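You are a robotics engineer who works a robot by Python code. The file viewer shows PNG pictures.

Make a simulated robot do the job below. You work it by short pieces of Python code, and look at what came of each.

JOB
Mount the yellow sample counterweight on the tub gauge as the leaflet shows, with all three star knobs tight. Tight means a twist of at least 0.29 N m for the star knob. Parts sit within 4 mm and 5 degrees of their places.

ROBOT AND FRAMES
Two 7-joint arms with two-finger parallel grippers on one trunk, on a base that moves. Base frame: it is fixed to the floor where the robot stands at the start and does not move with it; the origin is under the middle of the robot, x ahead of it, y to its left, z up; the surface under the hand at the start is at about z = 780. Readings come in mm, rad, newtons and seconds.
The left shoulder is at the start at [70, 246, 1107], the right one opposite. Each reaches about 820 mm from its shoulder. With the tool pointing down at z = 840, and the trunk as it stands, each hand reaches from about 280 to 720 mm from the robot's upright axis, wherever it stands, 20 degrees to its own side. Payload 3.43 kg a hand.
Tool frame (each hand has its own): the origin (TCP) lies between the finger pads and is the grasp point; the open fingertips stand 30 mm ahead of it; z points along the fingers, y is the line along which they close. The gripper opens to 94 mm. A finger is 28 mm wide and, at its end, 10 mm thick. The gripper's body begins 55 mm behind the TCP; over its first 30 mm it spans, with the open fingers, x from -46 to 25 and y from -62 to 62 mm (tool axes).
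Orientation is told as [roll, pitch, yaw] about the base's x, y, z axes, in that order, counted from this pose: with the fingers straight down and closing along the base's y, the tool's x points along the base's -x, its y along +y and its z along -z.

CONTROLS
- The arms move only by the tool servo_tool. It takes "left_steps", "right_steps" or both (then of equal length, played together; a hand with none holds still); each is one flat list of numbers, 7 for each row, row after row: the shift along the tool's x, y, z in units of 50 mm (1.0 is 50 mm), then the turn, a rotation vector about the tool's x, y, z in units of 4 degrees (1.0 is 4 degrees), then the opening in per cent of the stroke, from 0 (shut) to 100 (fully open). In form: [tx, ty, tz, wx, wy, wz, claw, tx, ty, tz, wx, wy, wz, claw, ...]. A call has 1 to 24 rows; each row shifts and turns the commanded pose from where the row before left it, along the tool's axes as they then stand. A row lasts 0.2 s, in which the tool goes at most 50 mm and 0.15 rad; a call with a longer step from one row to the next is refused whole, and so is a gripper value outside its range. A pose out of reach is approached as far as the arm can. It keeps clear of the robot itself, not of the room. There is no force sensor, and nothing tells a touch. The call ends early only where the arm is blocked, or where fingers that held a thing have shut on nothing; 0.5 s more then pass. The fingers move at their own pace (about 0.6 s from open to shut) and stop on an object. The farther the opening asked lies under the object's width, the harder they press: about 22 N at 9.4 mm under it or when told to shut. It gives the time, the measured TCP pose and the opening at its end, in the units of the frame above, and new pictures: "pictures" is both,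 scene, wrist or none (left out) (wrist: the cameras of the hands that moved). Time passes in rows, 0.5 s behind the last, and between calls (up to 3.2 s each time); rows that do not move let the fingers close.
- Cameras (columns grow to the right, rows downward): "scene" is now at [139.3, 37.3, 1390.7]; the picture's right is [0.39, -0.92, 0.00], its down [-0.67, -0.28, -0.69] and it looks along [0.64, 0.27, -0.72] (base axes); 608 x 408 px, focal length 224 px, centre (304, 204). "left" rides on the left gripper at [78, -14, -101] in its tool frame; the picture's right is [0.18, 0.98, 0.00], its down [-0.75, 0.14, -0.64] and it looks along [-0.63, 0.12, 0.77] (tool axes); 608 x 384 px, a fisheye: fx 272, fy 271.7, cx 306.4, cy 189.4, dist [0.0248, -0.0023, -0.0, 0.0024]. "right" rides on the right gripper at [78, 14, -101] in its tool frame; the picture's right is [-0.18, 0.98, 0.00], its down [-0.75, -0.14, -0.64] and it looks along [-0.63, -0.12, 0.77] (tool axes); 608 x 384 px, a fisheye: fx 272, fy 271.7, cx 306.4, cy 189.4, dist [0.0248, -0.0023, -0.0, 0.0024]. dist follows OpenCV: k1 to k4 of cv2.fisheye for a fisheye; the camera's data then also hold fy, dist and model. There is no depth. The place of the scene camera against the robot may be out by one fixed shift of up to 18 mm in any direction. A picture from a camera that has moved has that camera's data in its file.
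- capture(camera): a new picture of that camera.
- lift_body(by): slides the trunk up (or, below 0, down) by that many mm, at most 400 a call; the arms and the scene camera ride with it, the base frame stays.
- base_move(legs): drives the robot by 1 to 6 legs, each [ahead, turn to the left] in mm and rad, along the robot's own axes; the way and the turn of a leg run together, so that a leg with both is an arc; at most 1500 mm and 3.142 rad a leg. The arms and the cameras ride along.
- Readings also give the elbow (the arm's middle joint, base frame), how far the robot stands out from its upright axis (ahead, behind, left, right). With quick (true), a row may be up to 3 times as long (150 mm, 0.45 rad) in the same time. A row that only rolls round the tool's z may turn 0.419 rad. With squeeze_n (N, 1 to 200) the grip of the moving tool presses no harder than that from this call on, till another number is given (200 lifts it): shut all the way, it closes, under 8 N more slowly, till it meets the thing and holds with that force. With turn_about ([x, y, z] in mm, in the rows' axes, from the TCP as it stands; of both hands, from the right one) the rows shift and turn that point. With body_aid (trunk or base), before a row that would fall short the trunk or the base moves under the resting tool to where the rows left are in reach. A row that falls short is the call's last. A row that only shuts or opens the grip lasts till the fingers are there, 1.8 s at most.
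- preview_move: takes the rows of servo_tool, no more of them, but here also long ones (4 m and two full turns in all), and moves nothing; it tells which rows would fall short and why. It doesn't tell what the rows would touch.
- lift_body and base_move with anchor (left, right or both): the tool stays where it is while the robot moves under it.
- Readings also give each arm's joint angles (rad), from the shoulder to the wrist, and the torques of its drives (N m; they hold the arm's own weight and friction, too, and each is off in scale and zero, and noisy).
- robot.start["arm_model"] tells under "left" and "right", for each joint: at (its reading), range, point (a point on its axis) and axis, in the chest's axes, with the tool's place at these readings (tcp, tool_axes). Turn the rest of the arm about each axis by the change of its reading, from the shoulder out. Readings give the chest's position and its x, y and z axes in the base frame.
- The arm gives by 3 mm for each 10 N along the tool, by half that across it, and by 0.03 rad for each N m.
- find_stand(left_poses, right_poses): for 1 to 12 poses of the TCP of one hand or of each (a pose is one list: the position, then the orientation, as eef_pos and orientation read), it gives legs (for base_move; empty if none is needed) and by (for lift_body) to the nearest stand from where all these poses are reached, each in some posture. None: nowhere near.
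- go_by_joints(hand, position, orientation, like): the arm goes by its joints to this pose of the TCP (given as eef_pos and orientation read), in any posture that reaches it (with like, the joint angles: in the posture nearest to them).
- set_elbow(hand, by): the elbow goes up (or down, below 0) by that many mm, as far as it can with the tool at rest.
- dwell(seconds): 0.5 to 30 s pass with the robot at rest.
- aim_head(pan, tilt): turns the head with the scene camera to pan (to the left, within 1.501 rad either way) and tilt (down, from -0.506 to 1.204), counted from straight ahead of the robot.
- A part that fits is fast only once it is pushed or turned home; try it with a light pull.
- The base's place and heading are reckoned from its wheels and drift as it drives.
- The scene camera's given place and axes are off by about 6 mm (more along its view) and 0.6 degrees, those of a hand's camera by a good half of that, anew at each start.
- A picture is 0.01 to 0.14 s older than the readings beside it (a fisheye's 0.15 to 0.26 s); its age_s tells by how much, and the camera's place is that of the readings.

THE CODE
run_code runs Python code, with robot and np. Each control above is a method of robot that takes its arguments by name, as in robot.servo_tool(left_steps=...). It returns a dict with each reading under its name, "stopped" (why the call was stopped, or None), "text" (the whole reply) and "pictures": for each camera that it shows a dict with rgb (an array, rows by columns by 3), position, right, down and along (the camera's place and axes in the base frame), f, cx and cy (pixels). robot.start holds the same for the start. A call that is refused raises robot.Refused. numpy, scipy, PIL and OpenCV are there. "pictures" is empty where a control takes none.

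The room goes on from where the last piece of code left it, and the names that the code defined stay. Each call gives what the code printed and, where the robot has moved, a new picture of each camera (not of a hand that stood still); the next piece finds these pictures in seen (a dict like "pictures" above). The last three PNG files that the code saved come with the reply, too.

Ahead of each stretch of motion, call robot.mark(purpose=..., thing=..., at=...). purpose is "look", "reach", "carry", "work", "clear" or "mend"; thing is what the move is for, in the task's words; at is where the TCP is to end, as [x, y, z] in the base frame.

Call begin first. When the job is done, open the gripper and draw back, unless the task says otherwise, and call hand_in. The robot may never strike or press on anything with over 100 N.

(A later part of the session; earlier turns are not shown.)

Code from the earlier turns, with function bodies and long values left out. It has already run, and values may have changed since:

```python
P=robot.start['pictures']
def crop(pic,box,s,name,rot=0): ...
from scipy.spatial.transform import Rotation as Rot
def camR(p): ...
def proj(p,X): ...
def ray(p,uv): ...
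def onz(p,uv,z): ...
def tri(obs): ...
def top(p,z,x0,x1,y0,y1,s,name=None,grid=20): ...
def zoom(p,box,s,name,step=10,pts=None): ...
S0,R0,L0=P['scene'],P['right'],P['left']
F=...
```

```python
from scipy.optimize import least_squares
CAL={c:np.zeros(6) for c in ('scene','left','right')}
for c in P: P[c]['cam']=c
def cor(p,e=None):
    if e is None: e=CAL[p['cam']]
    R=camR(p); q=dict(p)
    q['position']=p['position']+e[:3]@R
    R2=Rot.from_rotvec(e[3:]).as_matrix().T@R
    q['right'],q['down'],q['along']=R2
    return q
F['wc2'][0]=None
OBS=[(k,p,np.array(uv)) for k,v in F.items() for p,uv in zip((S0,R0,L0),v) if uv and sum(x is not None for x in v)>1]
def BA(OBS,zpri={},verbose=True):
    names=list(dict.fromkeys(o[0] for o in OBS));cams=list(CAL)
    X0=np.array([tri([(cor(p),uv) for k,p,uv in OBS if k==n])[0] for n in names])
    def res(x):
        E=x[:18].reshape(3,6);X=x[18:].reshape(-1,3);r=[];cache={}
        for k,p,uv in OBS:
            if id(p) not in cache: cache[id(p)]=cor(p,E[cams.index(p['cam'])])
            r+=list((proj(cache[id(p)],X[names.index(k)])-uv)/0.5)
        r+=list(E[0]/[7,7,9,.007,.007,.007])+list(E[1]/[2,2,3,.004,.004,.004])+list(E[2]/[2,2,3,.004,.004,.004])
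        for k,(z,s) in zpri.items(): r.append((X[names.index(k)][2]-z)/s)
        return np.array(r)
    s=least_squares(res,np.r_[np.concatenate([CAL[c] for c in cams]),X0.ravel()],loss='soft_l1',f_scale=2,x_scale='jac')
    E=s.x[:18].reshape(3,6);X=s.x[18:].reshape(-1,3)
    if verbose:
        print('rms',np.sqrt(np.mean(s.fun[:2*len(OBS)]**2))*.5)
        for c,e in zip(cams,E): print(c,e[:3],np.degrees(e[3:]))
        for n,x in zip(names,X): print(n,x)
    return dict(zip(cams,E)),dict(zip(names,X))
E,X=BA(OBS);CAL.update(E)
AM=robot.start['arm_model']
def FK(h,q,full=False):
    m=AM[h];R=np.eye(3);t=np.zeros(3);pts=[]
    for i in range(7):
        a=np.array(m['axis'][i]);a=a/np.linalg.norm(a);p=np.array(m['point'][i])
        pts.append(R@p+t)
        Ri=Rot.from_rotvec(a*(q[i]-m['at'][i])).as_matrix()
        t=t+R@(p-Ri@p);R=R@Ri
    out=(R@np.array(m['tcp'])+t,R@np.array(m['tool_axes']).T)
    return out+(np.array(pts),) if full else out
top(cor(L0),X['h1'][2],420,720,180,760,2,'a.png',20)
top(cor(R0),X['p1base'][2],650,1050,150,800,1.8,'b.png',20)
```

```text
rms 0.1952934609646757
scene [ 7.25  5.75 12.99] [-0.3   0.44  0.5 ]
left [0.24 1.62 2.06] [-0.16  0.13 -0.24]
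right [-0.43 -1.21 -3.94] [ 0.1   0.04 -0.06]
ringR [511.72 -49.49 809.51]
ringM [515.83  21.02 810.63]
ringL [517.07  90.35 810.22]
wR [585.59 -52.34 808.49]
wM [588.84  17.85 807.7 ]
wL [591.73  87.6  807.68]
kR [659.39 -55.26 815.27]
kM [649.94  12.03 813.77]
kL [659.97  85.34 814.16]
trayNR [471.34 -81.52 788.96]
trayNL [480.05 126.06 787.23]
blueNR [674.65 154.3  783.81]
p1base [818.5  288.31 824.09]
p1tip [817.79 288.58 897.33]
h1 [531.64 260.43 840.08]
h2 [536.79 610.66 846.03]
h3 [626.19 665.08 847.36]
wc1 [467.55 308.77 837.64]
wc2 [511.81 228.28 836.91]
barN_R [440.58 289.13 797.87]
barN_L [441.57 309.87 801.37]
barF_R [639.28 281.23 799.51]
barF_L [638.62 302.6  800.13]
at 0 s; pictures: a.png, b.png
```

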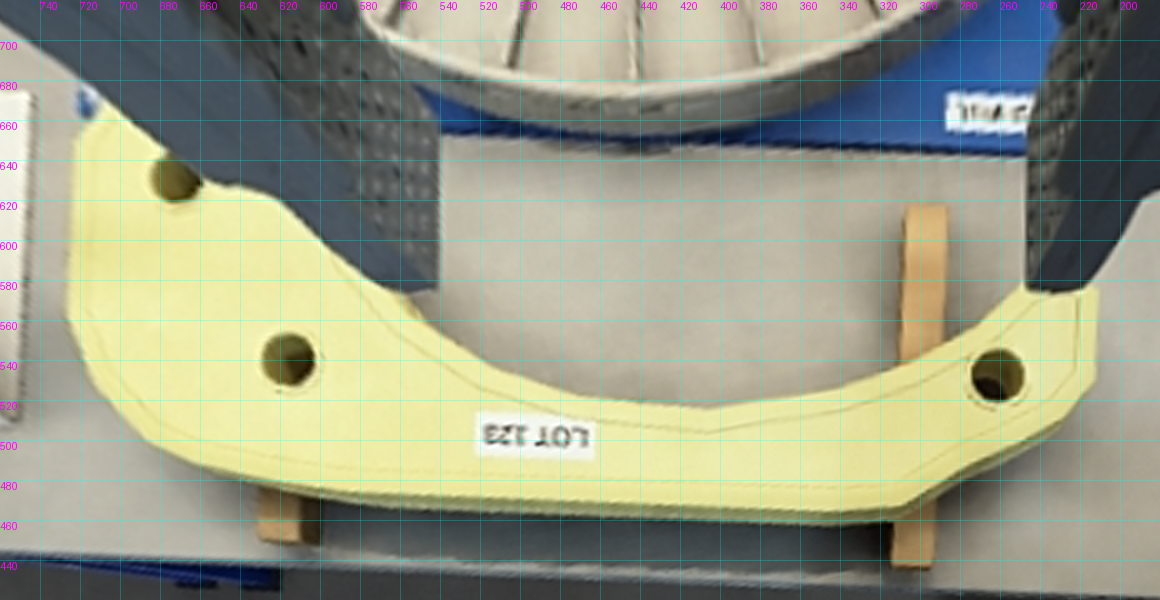

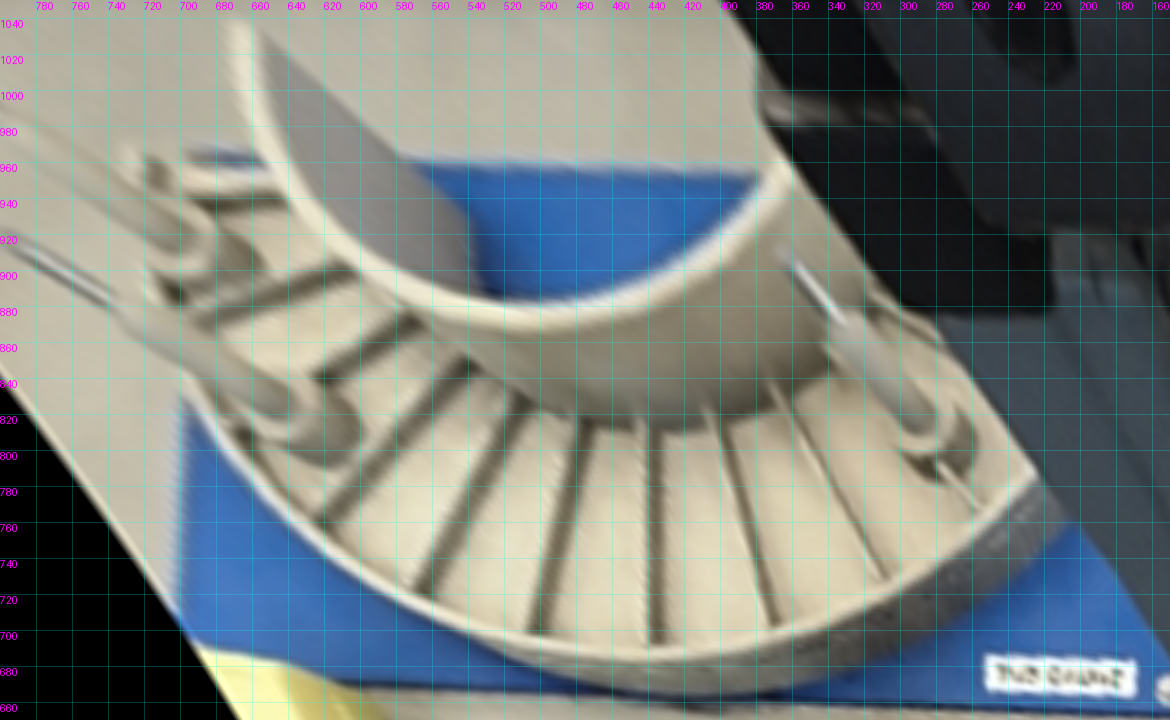

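```python
for n,a,b in [('TR',(154.8,105.9),(522.8,271.5)),('BR',(154.8,187.8),(503.8,132.3)),('TL',(78.5,87.4),(597.5,269.8)),('BL',(86.6,162.4),(581.2,170.3))]:
    print(n,*tri([(cor(S0),a),(cor(L0),b)]))
lp=[[512,-50,835,0,0,0],[659,-55,835,0,0,0],[517,90,835,0,0,0],[818,288,850,0,0,0],[826,642,850,0,0,0],[918,700,850,0,0,0],[918,700,950,0,0,0],[505,520,830,0,0,-1.9]]
r=robot.find_stand(left_poses=lp);print(r['text'])
lp=[[516,21,835,0,0,0],[650,12,835,0,0,0],[826,642,850,0,0,0],[918,700,850,0,0,0],[918,700,950,0,0,0],[505,520,830,0,0,-1.9]]
r=robot.find_stand(left_poses=lp);print(r['text'])
r=robot.find_stand(left_poses=lp,right_poses=[[512,-50,835,0,0,0],[659,-55,835,0,0,0],[818,288,850,0,0,0]]);print(r['text'])
r=robot.find_stand(left_poses=[[918,700,850,0,0,0]]);print(r['text'])
r=robot.find_stand(left_poses=[[960,246,850,0,0,0]],right_poses=[[960,-246,850,0,0,0]]);print(r['text'])
r=robot.find_stand(left_poses=[[1100,246,850,0,0,0]],right_poses=[[1100,-246,850,0,0,0]]);print(r['text'])
```

```text
TR [ 651.5   770.04 1059.7 ] [array([0.2, 0.3]), array([0.3, 0.4])]
BR [522.53 807.56 789.49] [array([0.2, 0. ]), array([ 0.3, -0. ])]
TL [ 700.89 1249.01 1036.82] [array([0.2, 0.8]), array([0.2, 0.9])]
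BL [ 539.09 1228.48  780.74] [array([0.6, 0.4]), array([0.6, 0.4])]
legs: [[0.0, 0.464], [335.4, 0.0], [0.0, -0.988]]
by: 100.0
legs: [[0.0, 0.38], [403.9, 0.0], [0.0, -0.904]]
by: 100.0
legs: None
by: None
legs: [[0.0, 0.675], [480.2, 0.0], [0.0, -0.675]]
by: 0.0
legs: [[0.0, 0.166], [456.2, 0.0], [0.0, -0.166]]
by: 0.0
legs: [[0.0, 0.166], [456.2, 0.0], [0.0, -0.166]]
by: 0.0
at 0 s; pictures: scene
```

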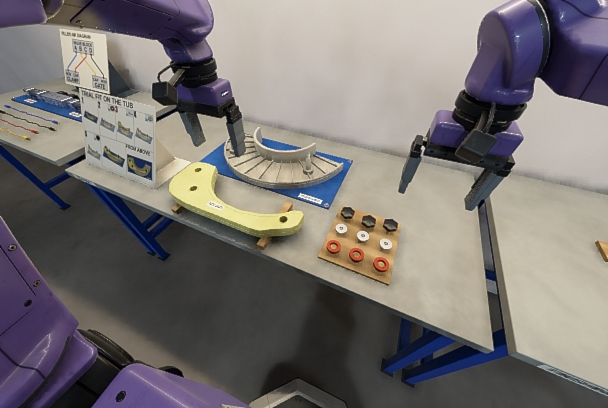

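```python
robot.mark(purpose="look",thing="room between the trunk and the table",at=[464,359,1141])
r=robot.aim_head(pan=0.0,tilt=1.2)
S1=r['pictures']['scene'];S1['cam']='scene'
print(r['text'])
zoom(S1,(100,200,508,408),3,'a.png',20)
m=AM['left'];sh=np.array(m['point'][1])
for q4 in (0.035,0.1,0.2,0.3,0.5,0.8):
    q=list(m['at']);q[3]=q4;pts=FK('left',q,True)[2];print(q4,np.linalg.norm(pts[5]-sh))
```

```text
time_s: 1.3
left_eef_pos: [464.0, 359.2, 1140.9]
left_orientation: [-0.001, -0.002, -0.001]
left_finger_gap: 93.9
left_joint angles: [2.951, -0.028, -0.337, 1.653, 0.555, -1.573, 0.115]
left_joint torques: [10.07, -2.28, -0.6, -8.04, -0.04, -0.04, 0.01]
left_elbow: [153.0, 246.6, 1386.7]
right_eef_pos: [484.8, -66.7, 1138.4]
right_orientation: [0.0, 0.001, -0.003]
right_finger_gap: 94.0
right_joint angles: [2.457, 0.33, 1.045, 1.47, 1.806, 1.873, -2.84]
right_joint torques: [13.97, 2.24, 5.88, -5.56, -0.05, -0.05, 0.04]
right_elbow: [256.8, -317.1, 1314.2]
trunk travel left (down, up): [-687.0, 153.0]
robot x, y, heading: [-0.4, -0.2, 0.004]
stands out: [539.0, 272.0, 421.0, 393.0]
chest position: [0.5, 0.9, 1106.2]
chest axes: [[1.0, 0.0, -0.0002], [0.0, 1.0, -0.0001], [0.0002, 0.0001, 1.0]]
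head pan, tilt: [0.002, 1.199]
0.035 624.981334398398
0.1 626.2272302128789
0.2 626.8589094185859
0.3 625.9318010603756
0.5 619.4145854819618
0.8 598.1347750033536
at 1 s; pictures: scene, a.png
```

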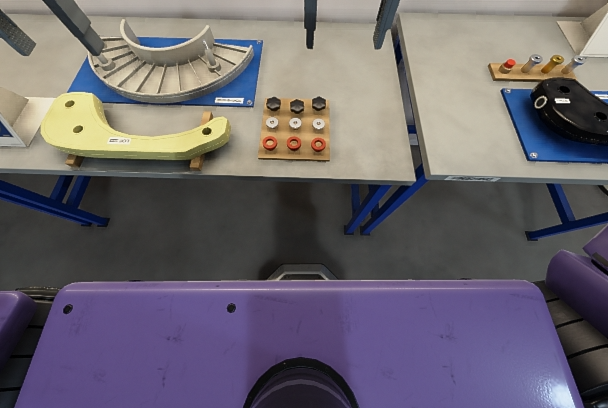

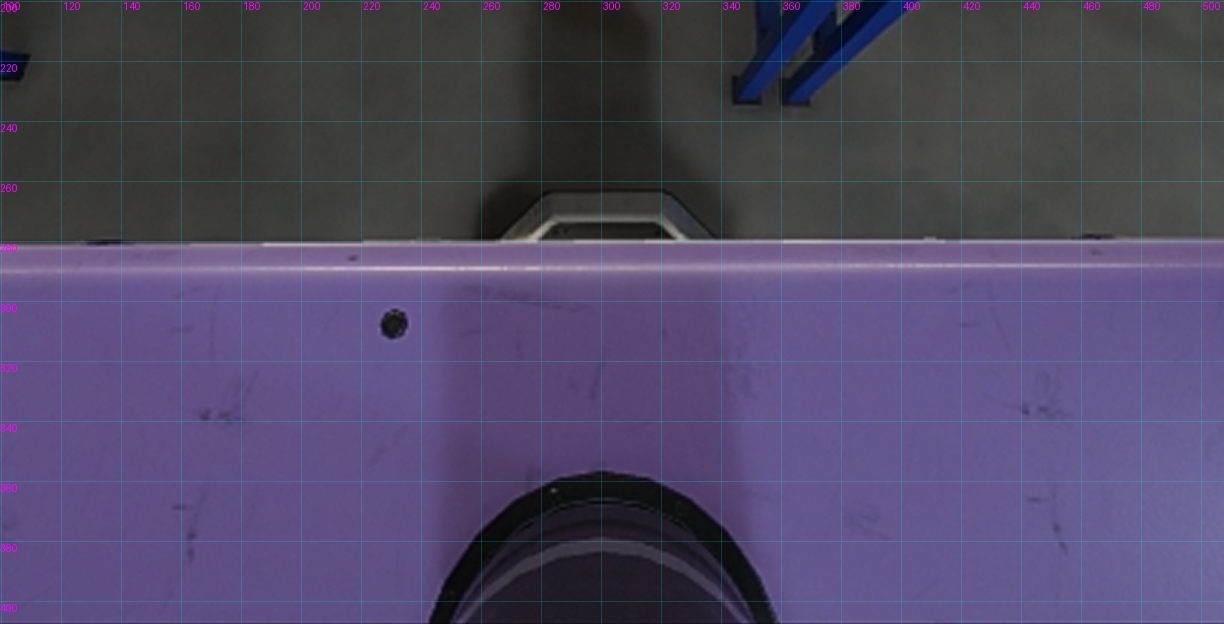

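```python
RD=np.diag([-1.,1,-1])
def oriR(o): return Rot.from_euler('xyz',o).as_matrix()@RD
def Ryaw(deg): return oriR([0,0,np.radians(deg)])
def Rori(R): return Rot.from_matrix(R@RD).as_euler('xyz')
ST=dict(r);LOG=[]
def upd(r):
    global ST
    ST=r;LOG.append({k:v for k,v in r.items() if k not in('pictures',)})
    for c,p in r['pictures'].items():
        p['cam']=c
        if c!='scene': p['tcp']=np.array(r[c+'_eef_pos']);p['R']=oriR(r[c+'_orientation'])
    if r['stopped']: print('STOPPED',r['stopped'])
    return r
def pose(h): return np.array(ST[h+'_eef_pos'],float),oriR(ST[h+'_orientation'])
def show(h='left'):
    print(h,'t',ST['time_s'],np.array(ST[h+'_eef_pos']),np.degrees(ST[h+'_orientation']),'gap',ST[h+'_finger_gap'],'\n  q',np.array(ST[h+'_joint angles']),'tau',np.array(ST[h+'_joint torques']),'elb',ST[h+'_elbow'],'chest',ST['chest position'])
GR={'left':100,'right':100}
def torows(p0,R0,seq):
    rows=[]
    for p,R,g in seq:
        rows+=list(R0.T@(p-p0)/50)+list(np.degrees(Rot.from_matrix(R0.T@R).as_rotvec())/4)+[float(np.clip(g,0,100))]
        p0,R0=p,R
    return [float(x) for x in rows]
def plan(p0,R0,g0,wps,R1=None,g1=None,v=42,acc=16,rad=50,rspan=(0,1),w=0.13):
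    pts=[np.array(p0,float)]+[np.array(x,float) for x in wps];path=[pts[0]]
    for a,b,c in zip(pts,pts[1:],pts[2:]):
        la,lc=np.linalg.norm(a-b),np.linalg.norm(c-b);A=b+(a-b)*min(.5,rad/la);C=b+(c-b)*min(.5,rad/lc)
        path+=[(1-t)**2*A+2*t*(1-t)*b+t*t*C for t in np.linspace(0,1,15)]
    path=np.array(path+[pts[-1]]);s=np.r_[0,np.cumsum(np.linalg.norm(np.diff(path,axis=0),axis=1)+1e-9)]
    R1=R0 if R1 is None else R1;g1=g0 if g1 is None else g1;rv=Rot.from_matrix(R0.T@R1).as_rotvec()
    for n in range(1,200):
        k=np.arange(n);d=np.minimum(np.minimum(k+.7,n-k-.3)*acc/v,1);u=np.cumsum(d)/d.sum()
        ur=np.clip((u-rspan[0])/(rspan[1]-rspan[0]),0,1)
        if d.max()/d.sum()*s[-1]<=v and np.diff(np.r_[0,ur]).max()*np.linalg.norm(rv)<=w: break
    return [(np.array([np.interp(a*s[-1],s,path[:,j]) for j in range(3)]),R0@Rot.from_rotvec(rv*b).as_matrix(),g1 if b>0 else g0) for a,b in zip(u,ur)]
CMD={}
def run(h,p0,R0,seq,pics='wrist',pre=False,**kw):
    rows=torows(p0,R0,seq)
    if pre: print(len(seq),robot.preview_move(**{h+'_steps':rows[:168]})['text']);return
    for i in range(0,len(rows),168):
        k=dict(kw)
        if i+168>=len(rows) and pics: k['pictures']=pics
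        r=upd(robot.servo_tool(**{h+'_steps':rows[i:i+168]},**k))
        if r['stopped']: break
    GR[h]=seq[-1][2];CMD[h]=seq[-1][:2];show(h)
    print('  err',pose(h)[0]-seq[-1][0],np.degrees(Rot.from_matrix(pose(h)[1]@seq[-1][1].T).as_rotvec()))
    return r
def go(h,wps,R1=None,g=None,pics='wrist',pre=False,fromcmd=False,sk={},**kw):
    p0,R0=CMD[h] if fromcmd else pose(h)
    return run(h,p0,R0,plan(p0,R0,GR[h],wps,R1,g,**kw),pics,pre,**sk)
go('right',[[420,-330,1138]],pre=True)
robot.mark(purpose="clear",thing="right hand, out of the left hand's way",at=[420,-330,1138])
r=go('right',[[420,-330,1138]],pics=None)
a=np.arctan2(318,178)
robot.mark(purpose="reach",thing="red rings and tub gauge",at=[764,295,1141])
r=upd(robot.base_move(legs=[[0,float(a)],[float(np.hypot(178,318)),0],[0,float(np.radians(-40)-a)]]));print(r['text'])
```

```text
9 right hand would fall short: row 6, 7, 8, 9 (row 6: joint 7 at its end (1 is at the shoulder); short by 31.0 mm and 0.0 rad; another posture of the arm reaches the last pose; with body_aid the robot looks for a place from which the rows are in reach)
right t 3.2 [ 445.4 -226.2 1140.1] [ 0.34 -0.92 -1.55] gap 94.0 
  q [ 2.52  0.87  1.07  1.8   1.47  2.09 -3.01] tau [10.98 -4.52  6.86 -4.77 -0.06  0.01 -0.02] elb [201.1, -450.4, 1265.8] chest [0.2, 0.6, 1105.8]
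  err [ 25.4 103.8   2.1] [ 0.33 -0.98 -1.37]
time_s: 12.6
left_eef_pos: [770.9, 283.0, 1140.4]
left_orientation: [-0.001, -0.001, -0.709]
left_finger_gap: 93.9
left_joint angles: [2.951, -0.026, -0.335, 1.649, 0.555, -1.576, 0.119]
left_joint torques: [10.66, -2.67, -0.27, -7.89, 0.09, -0.11, 0.02]
left_elbow: [462.2, 405.5, 1386.6]
right_eef_pos: [374.5, -147.0, 1139.8]
right_orientation: [0.007, -0.016, -0.738]
right_finger_gap: 94.0
right_joint angles: [2.527, 0.876, 1.065, 1.806, 1.466, 2.094, -3.011]
right_joint torques: [11.37, -4.08, 7.45, -4.52, -0.04, -0.02, -0.01]
right_elbow: [43.2, -159.9, 1264.7]
trunk travel left (down, up): [-686.0, 154.0]
robot x, y, heading: [186.8, 316.2, -0.715]
stands out: [511.0, 272.0, 421.0, 529.0]
chest position: [185.1, 315.4, 1106.0]
chest axes: [[0.7582, -0.652, -0.0002], [0.652, 0.7582, -0.0004], [0.0004, 0.0001, 1.0]]
head pan, tilt: [0.002, 1.199]
at 13 s; pictures: scene, right, left
```

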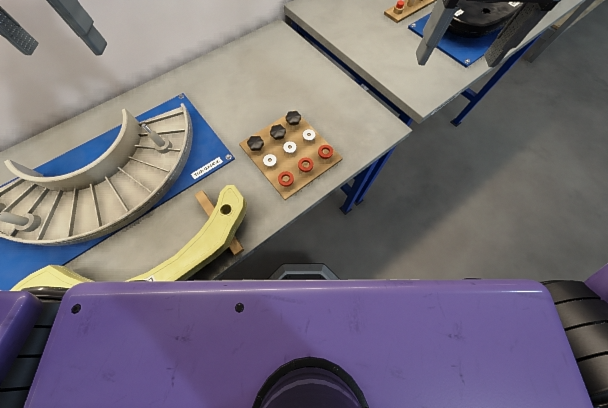

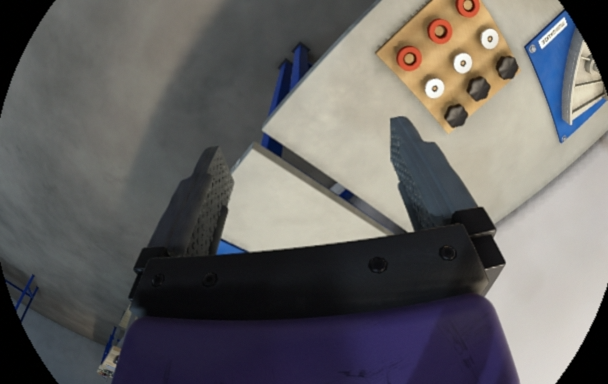

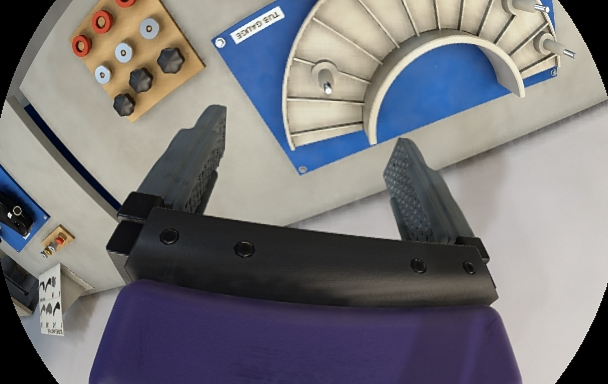

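```python
def grab(c):
    p=dict(seen[c]);p['cam']=c
    if c!='scene': p['tcp'],p['R']=pose(c)
    return p
S2,R2,L2=grab('scene'),grab('right'),grab('left')
robot.mark(purpose="look",thing="leaflet, tub gauge and tray",at=[771,283,1140])
r=upd(robot.aim_head(pan=0.85,tilt=0.88));S3=r['pictures']['scene']
zoom(L2,(60,0,240,130),6,'a.png')
zoom(L2,(280,0,600,180),4,'b.png')
zoom(S3,(0,100,200,300),5,'c.png',50)
```

```text
at 14 s; pictures: scene, a.png, b.png, c.png
```

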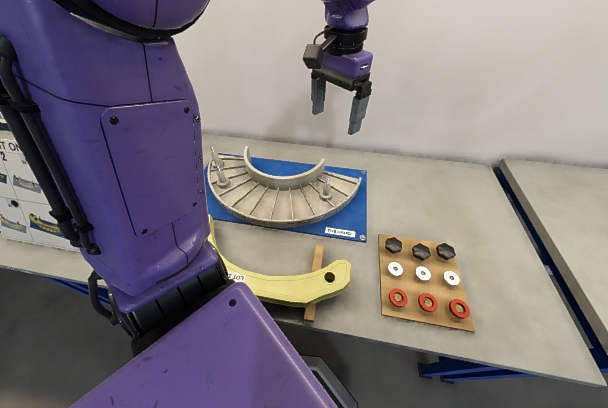

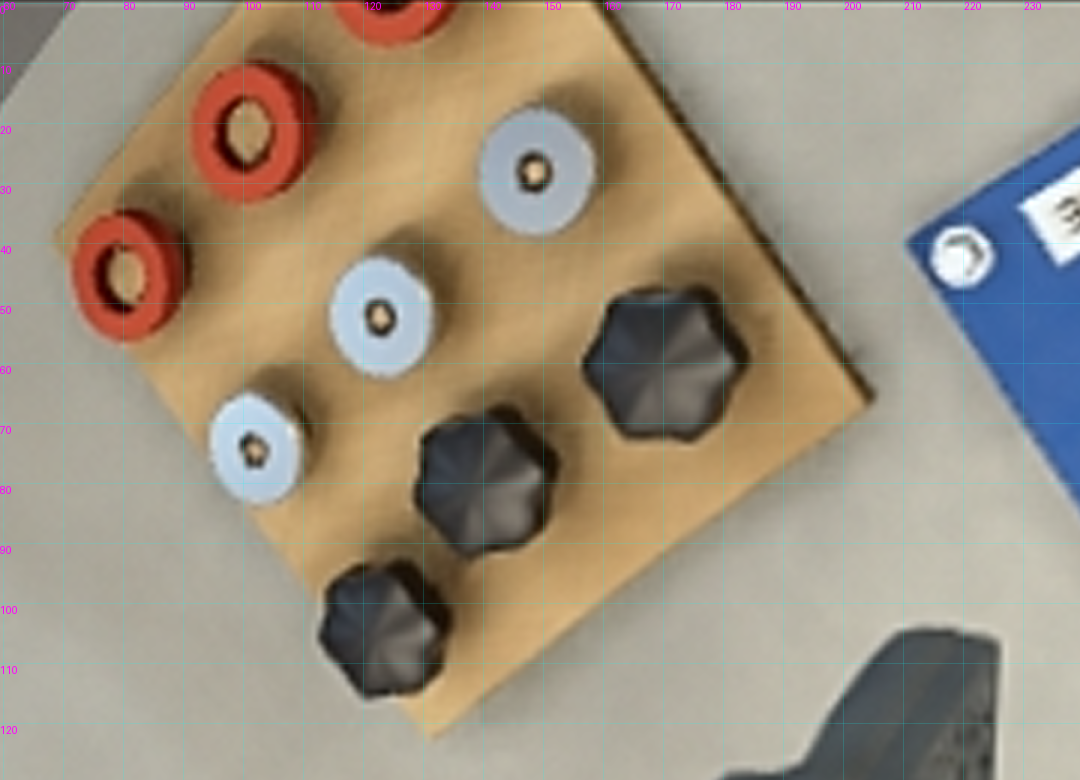

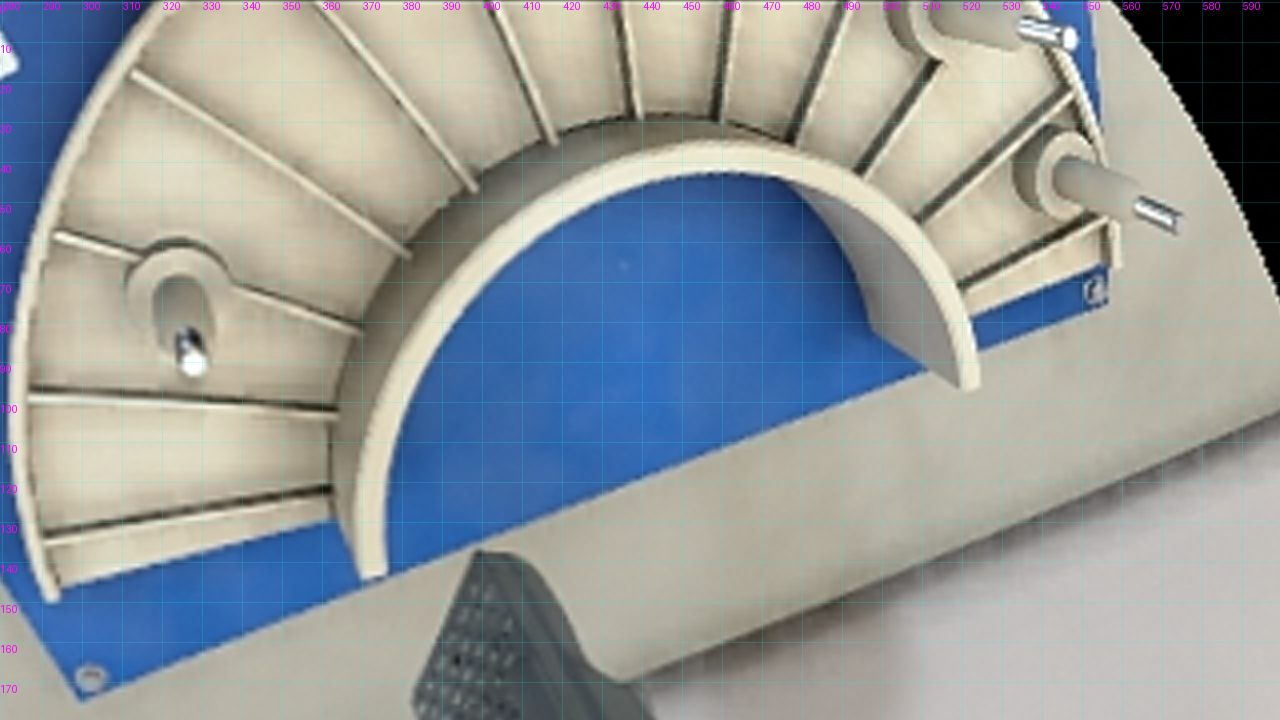

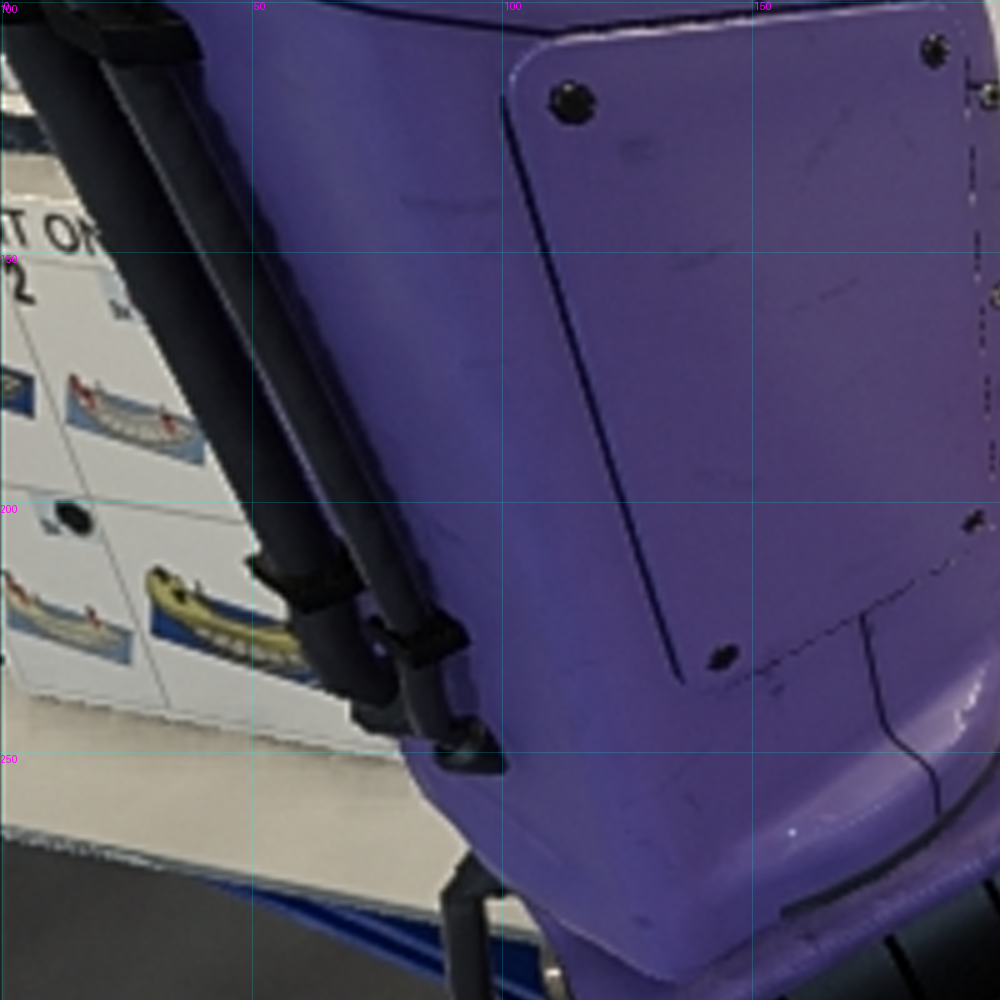

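```python
zoom(R2,(365,0,585,150),5.5,'a.png')
zoom(S3,(195,135,385,250),6.5,'b.png')
zoom(S3,(295,220,485,340),6.5,'c.png')
```

```text
at 14 s; pictures: a.png, b.png, c.png
```

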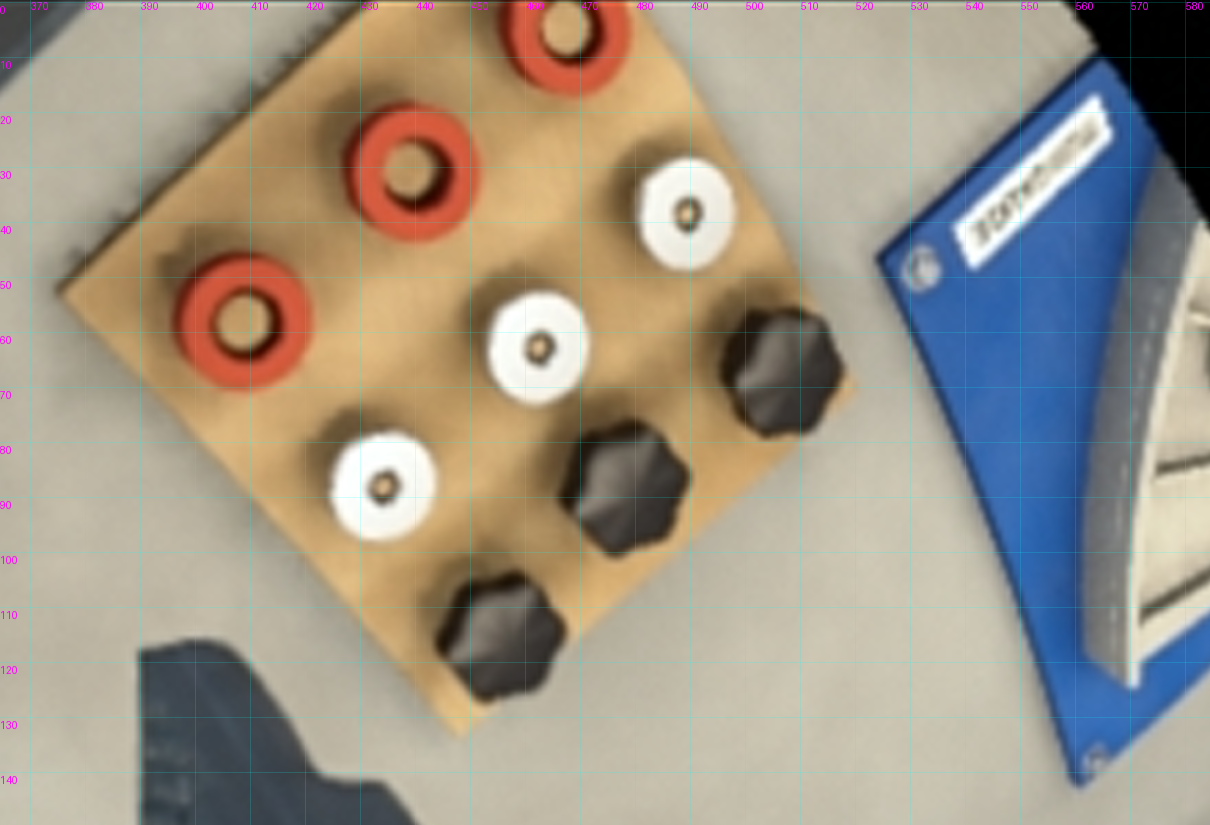

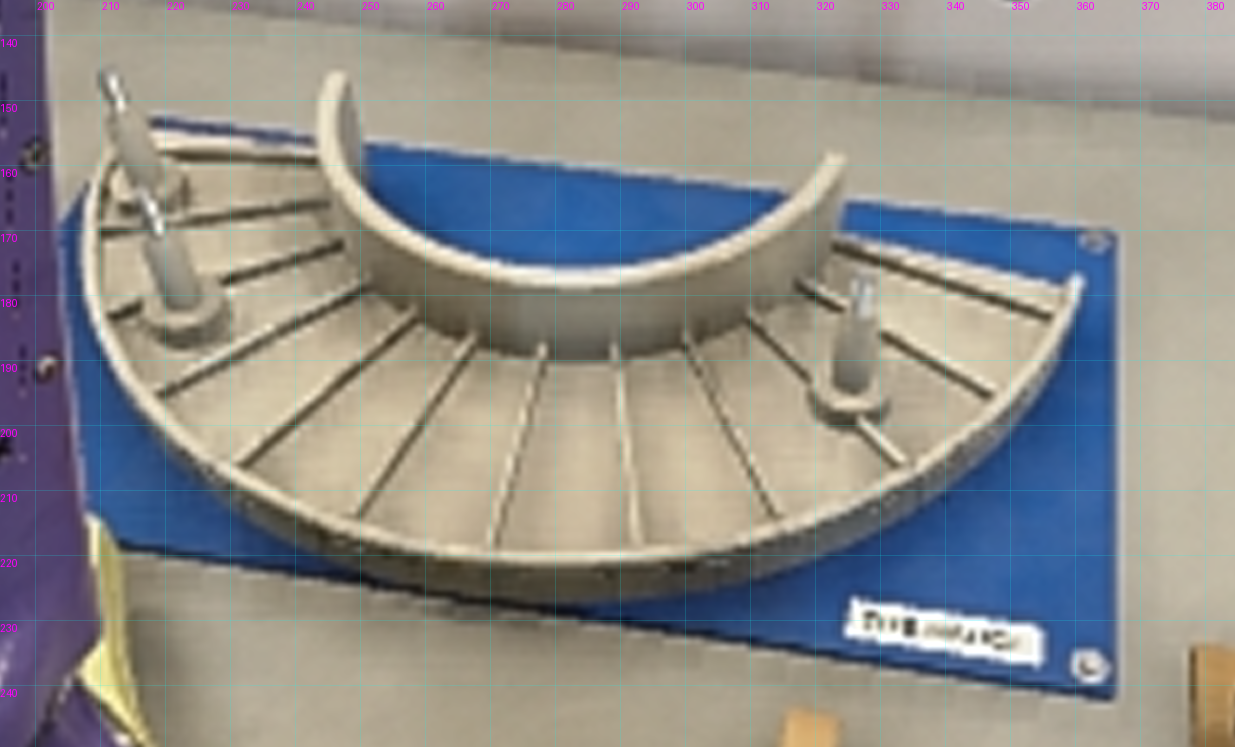

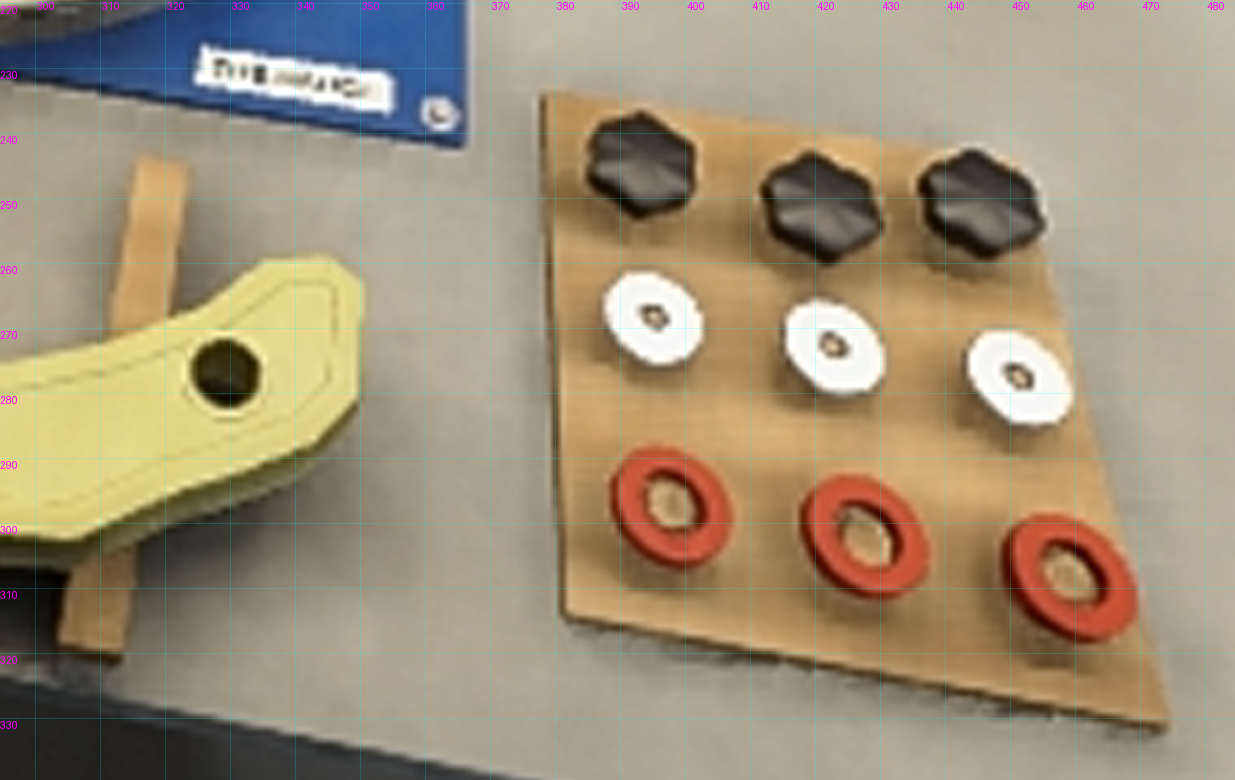

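```python
for p in (S0,R0,L0): p['ep']=0
for p in (S2,R2,L2,S3): p['ep']=1
def add(p,**kw):
    global OBS
    for k,uv in kw.items():
        OBS=[o for o in OBS if not(o[0]==k and o[1] is p)]
        if uv is not None: OBS.append((k,p,np.array(uv,float)))
add(L2,ringR=(79.7,45.6),ringM=(100.2,21.5),wR=(101.5,74.2),wM=(122.8,52.1),wL=(148.7,28),kR=(122.5,105.5),kM=(140,80.3),kL=(169.8,60.5),trayNR=(68.5,39.5),blueNR=(210.3,39.6),trayFR=(131.8,122.5),trayFL=(203.8,66.5),bolt1=(219.8,42.1),p1base=(324,73),p1tip=(327.8,90),p2tip=(547,9),p3tip=(572.8,55),p3base=(546,43.5),blueFR=(300,175),blueFL=(556.5,75.2))
add(R0,p2tip=(596.5,190.3),p3tip=(594,210.8),p2base=(581.5,172.5),p3base=(580.5,195),bolt1=(438.8,137.7),trayFR=(313.5,159.8))
add(S0,bolt1=(325.9,204.4),trayFL=(341,204.3),trayFR=(401,223.6),blueFR=(352.7,159.8))
add(R2,ringR=(409.5,58.5),ringM=(440.3,31.2),ringL=(468.6,5.3),wR=(434.3,88),wM=(462.6,62.8),wL=(489.5,38.4),kR=(456.3,116.5),kM=(479,89),kL=(508,68),trayNR=(375.2,53.5),trayFR=(448.6,134),blueNR=(524.3,46.8),blueFR=(560.3,143),bolt1=(532,48.6))
add(S3,ringR=(459.5,307.8),ringM=(427.8,301.8),ringL=(398,296.8),wR=(451.5,277.5),wM=(423,272.7),wL=(395.2,268.3),kR=(446,250),kM=(421,250.4),kL=(393.7,243.9),trayNR=(474.2,331),trayNL=(382,313.8),trayFL=(379,233.8),blueNR=(366,241.7),blueFR=(366.2,170),bolt1=(362.2,236.9),h1=(329.3,276.8),p1base=(325.2,193.4),p1tip=(327.4,177.6),p2tip=(216.5,163.6),p3tip=(211,145.8),p2base=(222.5,181),barF_R=(323.6,244.6),barF_L=(315.6,243.5),wc1=(306.5,302.7))
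EP=1;EPT={0:np.zeros(3),1:np.zeros(3)}
def cor(p,e=None,T=None,d=None):
    if e is None: e=CAL[p['cam']]
    if T is None: T=EPT.get(p.get('ep',EP),np.zeros(3))
    if d is None: d=p.get('d',np.zeros(6))
    R=camR(p); q=dict(p)
    pos=p['position']+e[:3]@R
    R2=Rot.from_rotvec(e[3:]).as_matrix().T@R
    c=p.get('tcp',pos);Rd=Rot.from_rotvec(d[3:]).as_matrix()
    pos=c+Rd@(pos-c)+d[:3];R2=R2@Rd.T
    Rz=Rot.from_rotvec([0,0,T[2]]).as_matrix();c=np.array([185,316,0])
    q['position']=Rz@(pos-c)+c+[T[0],T[1],0]
    q['right'],q['down'],q['along']=R2@Rz.T
    return q
X={}
def BA(verbose=True,only=None,extra=None,sd=(.4,.002)):
    global X
    cnt={}
    for o in OBS: cnt[o[0]]=cnt.get(o[0],0)+1
    names=[k for k in cnt if cnt[k]>1];cams=list(CAL)
    pics=list({id(o[1]):o[1] for o in OBS if o[0] in names}.values())
    eps=sorted({p['ep'] for p in pics}-{EP})
    per=[([names.index(o[0]) for o in OBS if o[1] is p and o[0] in names],np.array([o[2] for o in OBS if o[1] is p and o[0] in names])) for p in pics]
    X0=np.array([X[n] if n in X else tri([(cor(p),uv) for k,p,uv in OBS if k==n])[0] for n in names])
    a=18;b=a+3*len(eps);c=b+6*len(pics)
    memo={}
    def res(x):
        E=x[:a].reshape(3,6);T=dict(zip(eps,x[a:b].reshape(-1,3)));T[EP]=np.zeros(3);D=x[b:c].reshape(-1,6);XX=x[c:].reshape(-1,3);r=[]
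        for p,d,(ix,uv) in zip(pics,D,per):
            e=E[cams.index(p['cam'])];key=(id(p),e.tobytes(),T[p['ep']].tobytes(),d.tobytes())
            if key not in memo: memo[key]=cor(p,e,T[p['ep']],d)
            r.append(((proj(memo[key],XX[ix])-uv)/0.4).ravel())
        r+=[E[0]/[7,7,9,.007,.007,.007],E[1]/[2,2,3,.004,.004,.004],E[2]/[2,2,3,.004,.004,.004]]
        for p,d in zip(pics,D): r.append(d/([1,1,1,.003,.003,.003] if p['cam']=='scene' else [sd[0]]*3+[sd[1]]*3))
        for e in eps: r.append(T[e]/[20,20,.05])
        N=dict(zip(names,XX))
        for i in '123':
            if f'p{i}base' in N and f'p{i}tip' in N: r.append((N[f'p{i}base']-N[f'p{i}tip'])[:2]/.1)
        for grp in (['p1tip','p2tip','p3tip'],['p1base','p2base','p3base'],['ringR','ringM','ringL'],['wR','wM','wL'],['kR','kM','kL'],['h1','h2','h3'],['blueNR','blueFR','blueFL'],['trayNR','trayNL','trayFR','trayFL']):
            z=np.array([N[g][2] for g in grp if g in N]);r.append((z-z.mean())/.2)
        if extra: r.append(np.array(extra(N,E)))
        return np.concatenate(r)
    x0=np.r_[np.concatenate([CAL[k] for k in cams]),np.ravel([EPT.get(e,np.zeros(3)) for e in eps]),np.concatenate([p.get('d',np.zeros(6)) for p in pics]),X0.ravel()]
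    s=least_squares(res,x0,loss='soft_l1',f_scale=2,x_scale='jac',max_nfev=25)
    x=s.x;CAL.update(zip(cams,x[:a].reshape(3,6)));EPT.update(zip(eps,x[a:b].reshape(-1,3)));EPT[EP]=np.zeros(3)
    for p,d in zip(pics,x[b:c].reshape(-1,6)): p['d']=d
    X=dict(zip(names,x[c:].reshape(-1,3)))
    n=sum(len(i) for i,_ in per)
    if verbose:
        print('rms',np.sqrt(np.mean(s.fun[:2*n]**2))*.4)
        for k in cams: print(k,CAL[k][:3],np.degrees(CAL[k][3:]))
        for e in eps: print('ep',e,EPT[e][:2],np.degrees(EPT[e][2]))
        for k in names:
            if only is None or k in only: print(k,X[k])
        for k,p,uv in OBS:
            if k in X and np.abs(proj(cor(p),X[k])-uv).max()>1.0: print('  big',k,p['cam'],p.get('tcp'),proj(cor(p),X[k])-uv)
BA()
def IK(h,p,R,q0,chest=None,head=None):
    c=np.array(ST['chest position']) if chest is None else np.array(chest)
    A=np.array(ST['chest axes']) if head is None else Rot.from_euler('z',head,degrees=True).as_matrix().T
    pl=A@(np.array(p)-c);Rl=A@R;rg=np.array(AM[h]['range']);q0=np.clip(q0,rg[:,0]+.02,rg[:,1]-.02)
    def f(q):
        t,Rq=FK(h,q);return np.r_[(t-pl),200*Rot.from_matrix(Rq@Rl.T).as_rotvec(),3*(q-q0)]
    s=least_squares(f,q0,bounds=(rg[:,0]+.01,rg[:,1]-.01))
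    return s.x,np.linalg.norm(s.fun[:6]),c+A.T@FK(h,s.x,True)[2][3]
def sim(h,tg,q=None,start=None,**kw):
    q=np.array(ST[h+'_joint angles']) if q is None else q;p,R=pose(h) if start is None else start
    for pt,yaw in tg:
        worst=0
        for pp,RR,_ in plan(p,R,0,[pt],Ryaw(yaw)):
            q,e,el=IK(h,pp,RR,q,**kw);worst=max(worst,e)
        p,R=pp,RR;print(pt,yaw,q,round(worst,1),round(e,1),el.round())
    return q,(p,R)
_=sim('left',[([512,-50,900],-50),([512,-50,835],-50),([512,-50,950],-50),([818,288,950],-30),([818,288,850],-30),([516,21,900],-50),([826,642,950],0),([826,642,850],0),([517,90,900],-50),([918,700,950],0),([918,700,850],0),([659,-55,835],-50)])
```

```text
rms 0.26935521534959445
scene [ 5.2   2.52 16.72] [-0.35  0.38  0.35]
left [-2.01  2.83  2.24] [-0.21  0.34 -0.19]
right [ 0.91 -1.2  -2.39] [-0.    0.03 -0.1 ]
ep 0 [ 2.47 -0.68] -0.3968068984091807
ringR [513.22 -50.99 809.83]
ringM [517.91  19.28 809.89]
ringL [520.02  88.35 809.88]
wR [587.59 -54.7  806.93]
wM [591.11  15.38 806.91]
wL [594.47  85.17 806.89]
kR [662.89 -58.68 812.38]
kM [652.84   9.57 812.31]
kL [663.91  82.33 812.37]
trayNR [473.02 -83.42 787.35]
trayNL [482.73 124.03 787.35]
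blueNR [678.19 151.25 783.47]
p1base [820.97 284.57 824.  ]
p1tip [820.99 284.57 896.6 ]
h1 [535.22 257.78 839.97]
h2 [544.95 612.98 839.97]
h3 [637.11 669.23 839.96]
wc1 [471.16 306.08 837.65]
wc2 [515.19 225.76 836.85]
barN_R [444.39 287.04 797.68]
barN_L [445.51 307.76 801.13]
barF_R [643.1  277.96 799.32]
barF_L [642.91 299.71 799.52]
trayFR [701.68 -94.54 787.36]
trayFL [709.41 113.34 787.36]
bolt1 [691.57 163.46 788.04]
p2tip [832.83 641.46 896.62]
p3tip [923.07 694.43 896.54]
p3base [923.08 694.44 824.08]
blueFR [997.83 136.56 783.45]
p2base [832.81 641.47 823.99]
  big p1base left [ 770.9  283.  1140.4] [0.34 1.33]
[512, -50, 900] -50 [ 2.35 -0.39  0.53  1.38  0.12 -1.06  0.86] 0.0 0.0 [ 472.  229. 1272.]
[512, -50, 835] -50 [ 2.17 -0.39  0.52  1.35 -0.06 -0.95  0.91] 0.0 0.0 [ 492.  212. 1234.]
[512, -50, 950] -50 [ 2.4  -0.29  0.64  1.38  0.05 -1.2   0.97] 0.0 0.0 [ 486.  249. 1290.]
[818, 288, 950] -30 [ 2.66  0.5  -0.05  1.72 -0.23 -1.1   0.52] 0.0 0.0 [ 598.  470. 1317.]
[818, 288, 850] -30 [ 2.42  0.52 -0.03  1.7  -0.35 -0.84  0.47] 0.0 0.0 [ 635.  444. 1275.]
[516, 21, 900] -50 [ 2.46 -0.18  0.61  1.73 -0.12 -0.91  0.92] 0.0 0.0 [ 502.  275. 1309.]
[826, 642, 950] 0 [ 2.93  0.57 -1.02  1.65  0.15 -1.04 -0.04] 0.2 0.0 [ 563.  550. 1327.]
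[826, 642, 850] 0 [ 2.78  0.76 -0.95  1.64  0.06 -0.8  -0.1 ] 0.0 0.0 [ 604.  566. 1280.]
[517, 90, 900] -50 [ 2.72 -0.3   0.47  2.01  0.29 -0.72  0.49] 0.0 0.0 [ 435.  294. 1344.]
[918, 700, 950] 0 [ 2.71  0.91 -0.83  1.01  0.2  -1.38  0.04] 0.0 0.0 [ 620.  585. 1244.]
[918, 700, 850] 0 [ 2.5   1.05 -0.67  0.99  0.12 -1.18 -0.02] 0.0 0.0 [ 640.  593. 1194.]
[659, -55, 835] -50 [ 1.97 -0.32  0.22  0.97  0.22 -1.15  0.58] 0.0 0.0 [ 533.  212. 1186.]
at 14 s; pictures: none, as the robot has not moved
```

```python
def run2(sl,sr,pics='both',pre=False,start=None,**kw):
    n=max(len(sl),len(sr));sl=sl+[sl[-1]]*(n-len(sl));sr=sr+[sr[-1]]*(n-len(sr))
    st=start or {'left':pose('left'),'right':pose('right')}
    a,b=torows(*st['left'],sl),torows(*st['right'],sr)
    t=robot.preview_move(left_steps=a,right_steps=b)['text'];print(n,t)
    if pre or 'fall short' in t: return
    r=upd(robot.servo_tool(left_steps=a,right_steps=b,**({'pictures':pics} if pics else {}),**kw))
    for h,s in (('left',sl),('right',sr)):
        GR[h]=s[-1][2];CMD[h]=s[-1][:2];show(h);print('  err',pose(h)[0]-s[-1][0])
    return r
sl=plan(*pose('left'),100,[[535,-20,960],[513,-51,880]],Ryaw(-47),66)
sr=plan(*pose('right'),100,[[268,-205,1140]],Ryaw(-85))
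robot.mark(purpose="reach",thing="first red ring",at=[513,-51,832])
r=run2(sl,sr)
```

```text
15 every row is in reach
left t 17.5 [511.4 -50.2 881.3] [  0.11  -0.17 -46.93] gap 61.8 
  q [ 2.21 -0.25  0.68  1.38 -0.22 -1.09  1.12] tau [13.96  5.97  2.9  -6.13 -0.09  0.08 -0.03] elb [518.2, 232.9, 1249.2] chest [183.7, 313.4, 1105.2]
  err [-1.6  0.8  1.3]
right t 17.5 [ 267.  -205.  1138.9] [  0.29  -0.17 -85.03] gap 94.0 
  q [ 2.79  1.2   0.86  1.91  1.19  2.37 -2.62] tau [ 9.09 -9.2   7.59 -3.55  0.06  0.    0.  ] elb [-48.4, -154.9, 1215.4] chest [183.7, 313.4, 1105.2]
  err [-1.   0.  -1.1]
at 18 s; pictures: scene, right, left
```

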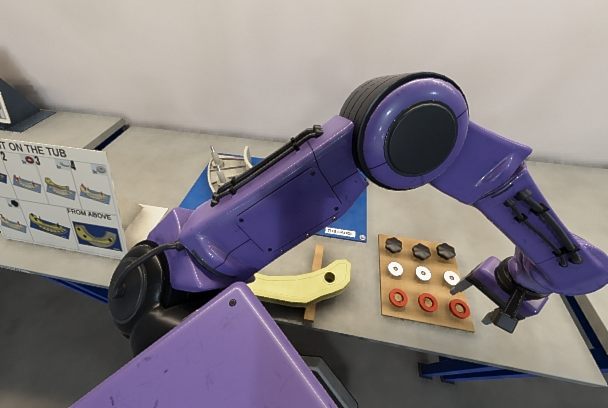

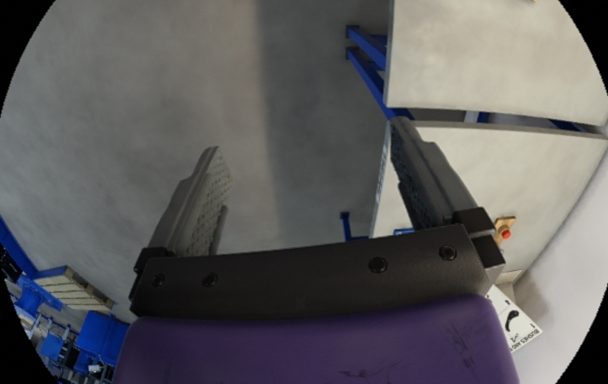

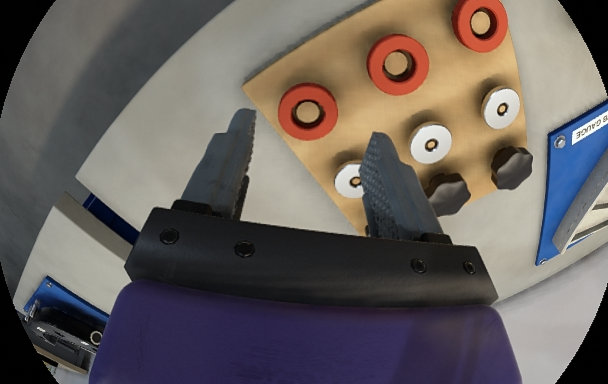

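```python
def grab(c):
    p=dict(seen[c]);p['cam']=c;p['ep']=EP
    if c!='scene': p['tcp'],p['R']=pose(c);p['gap']=ST[c+'_finger_gap']
    return p
L3=grab('left');S4=grab('scene')
print(L3['position'],r['pictures']['left']['position'], L3['R'].T@(L3['position']-L3['tcp']))
zoom(S4,(0,135,135,265),8,'a.png',500)
zoom(L3,(220,20,450,210),5,'b.png',10,[proj(cor(L3),x) for x in X.values()])
zoom(L3,(400,0,608,280),4,'c.png',10,[proj(cor(L3),x) for x in X.values()])
```

```text
[447.1  -4.4 980.9] [447.1  -4.4 980.9] [ 77.07 -15.49 -99.86]
at 18 s; pictures: a.png, b.png, c.png
```

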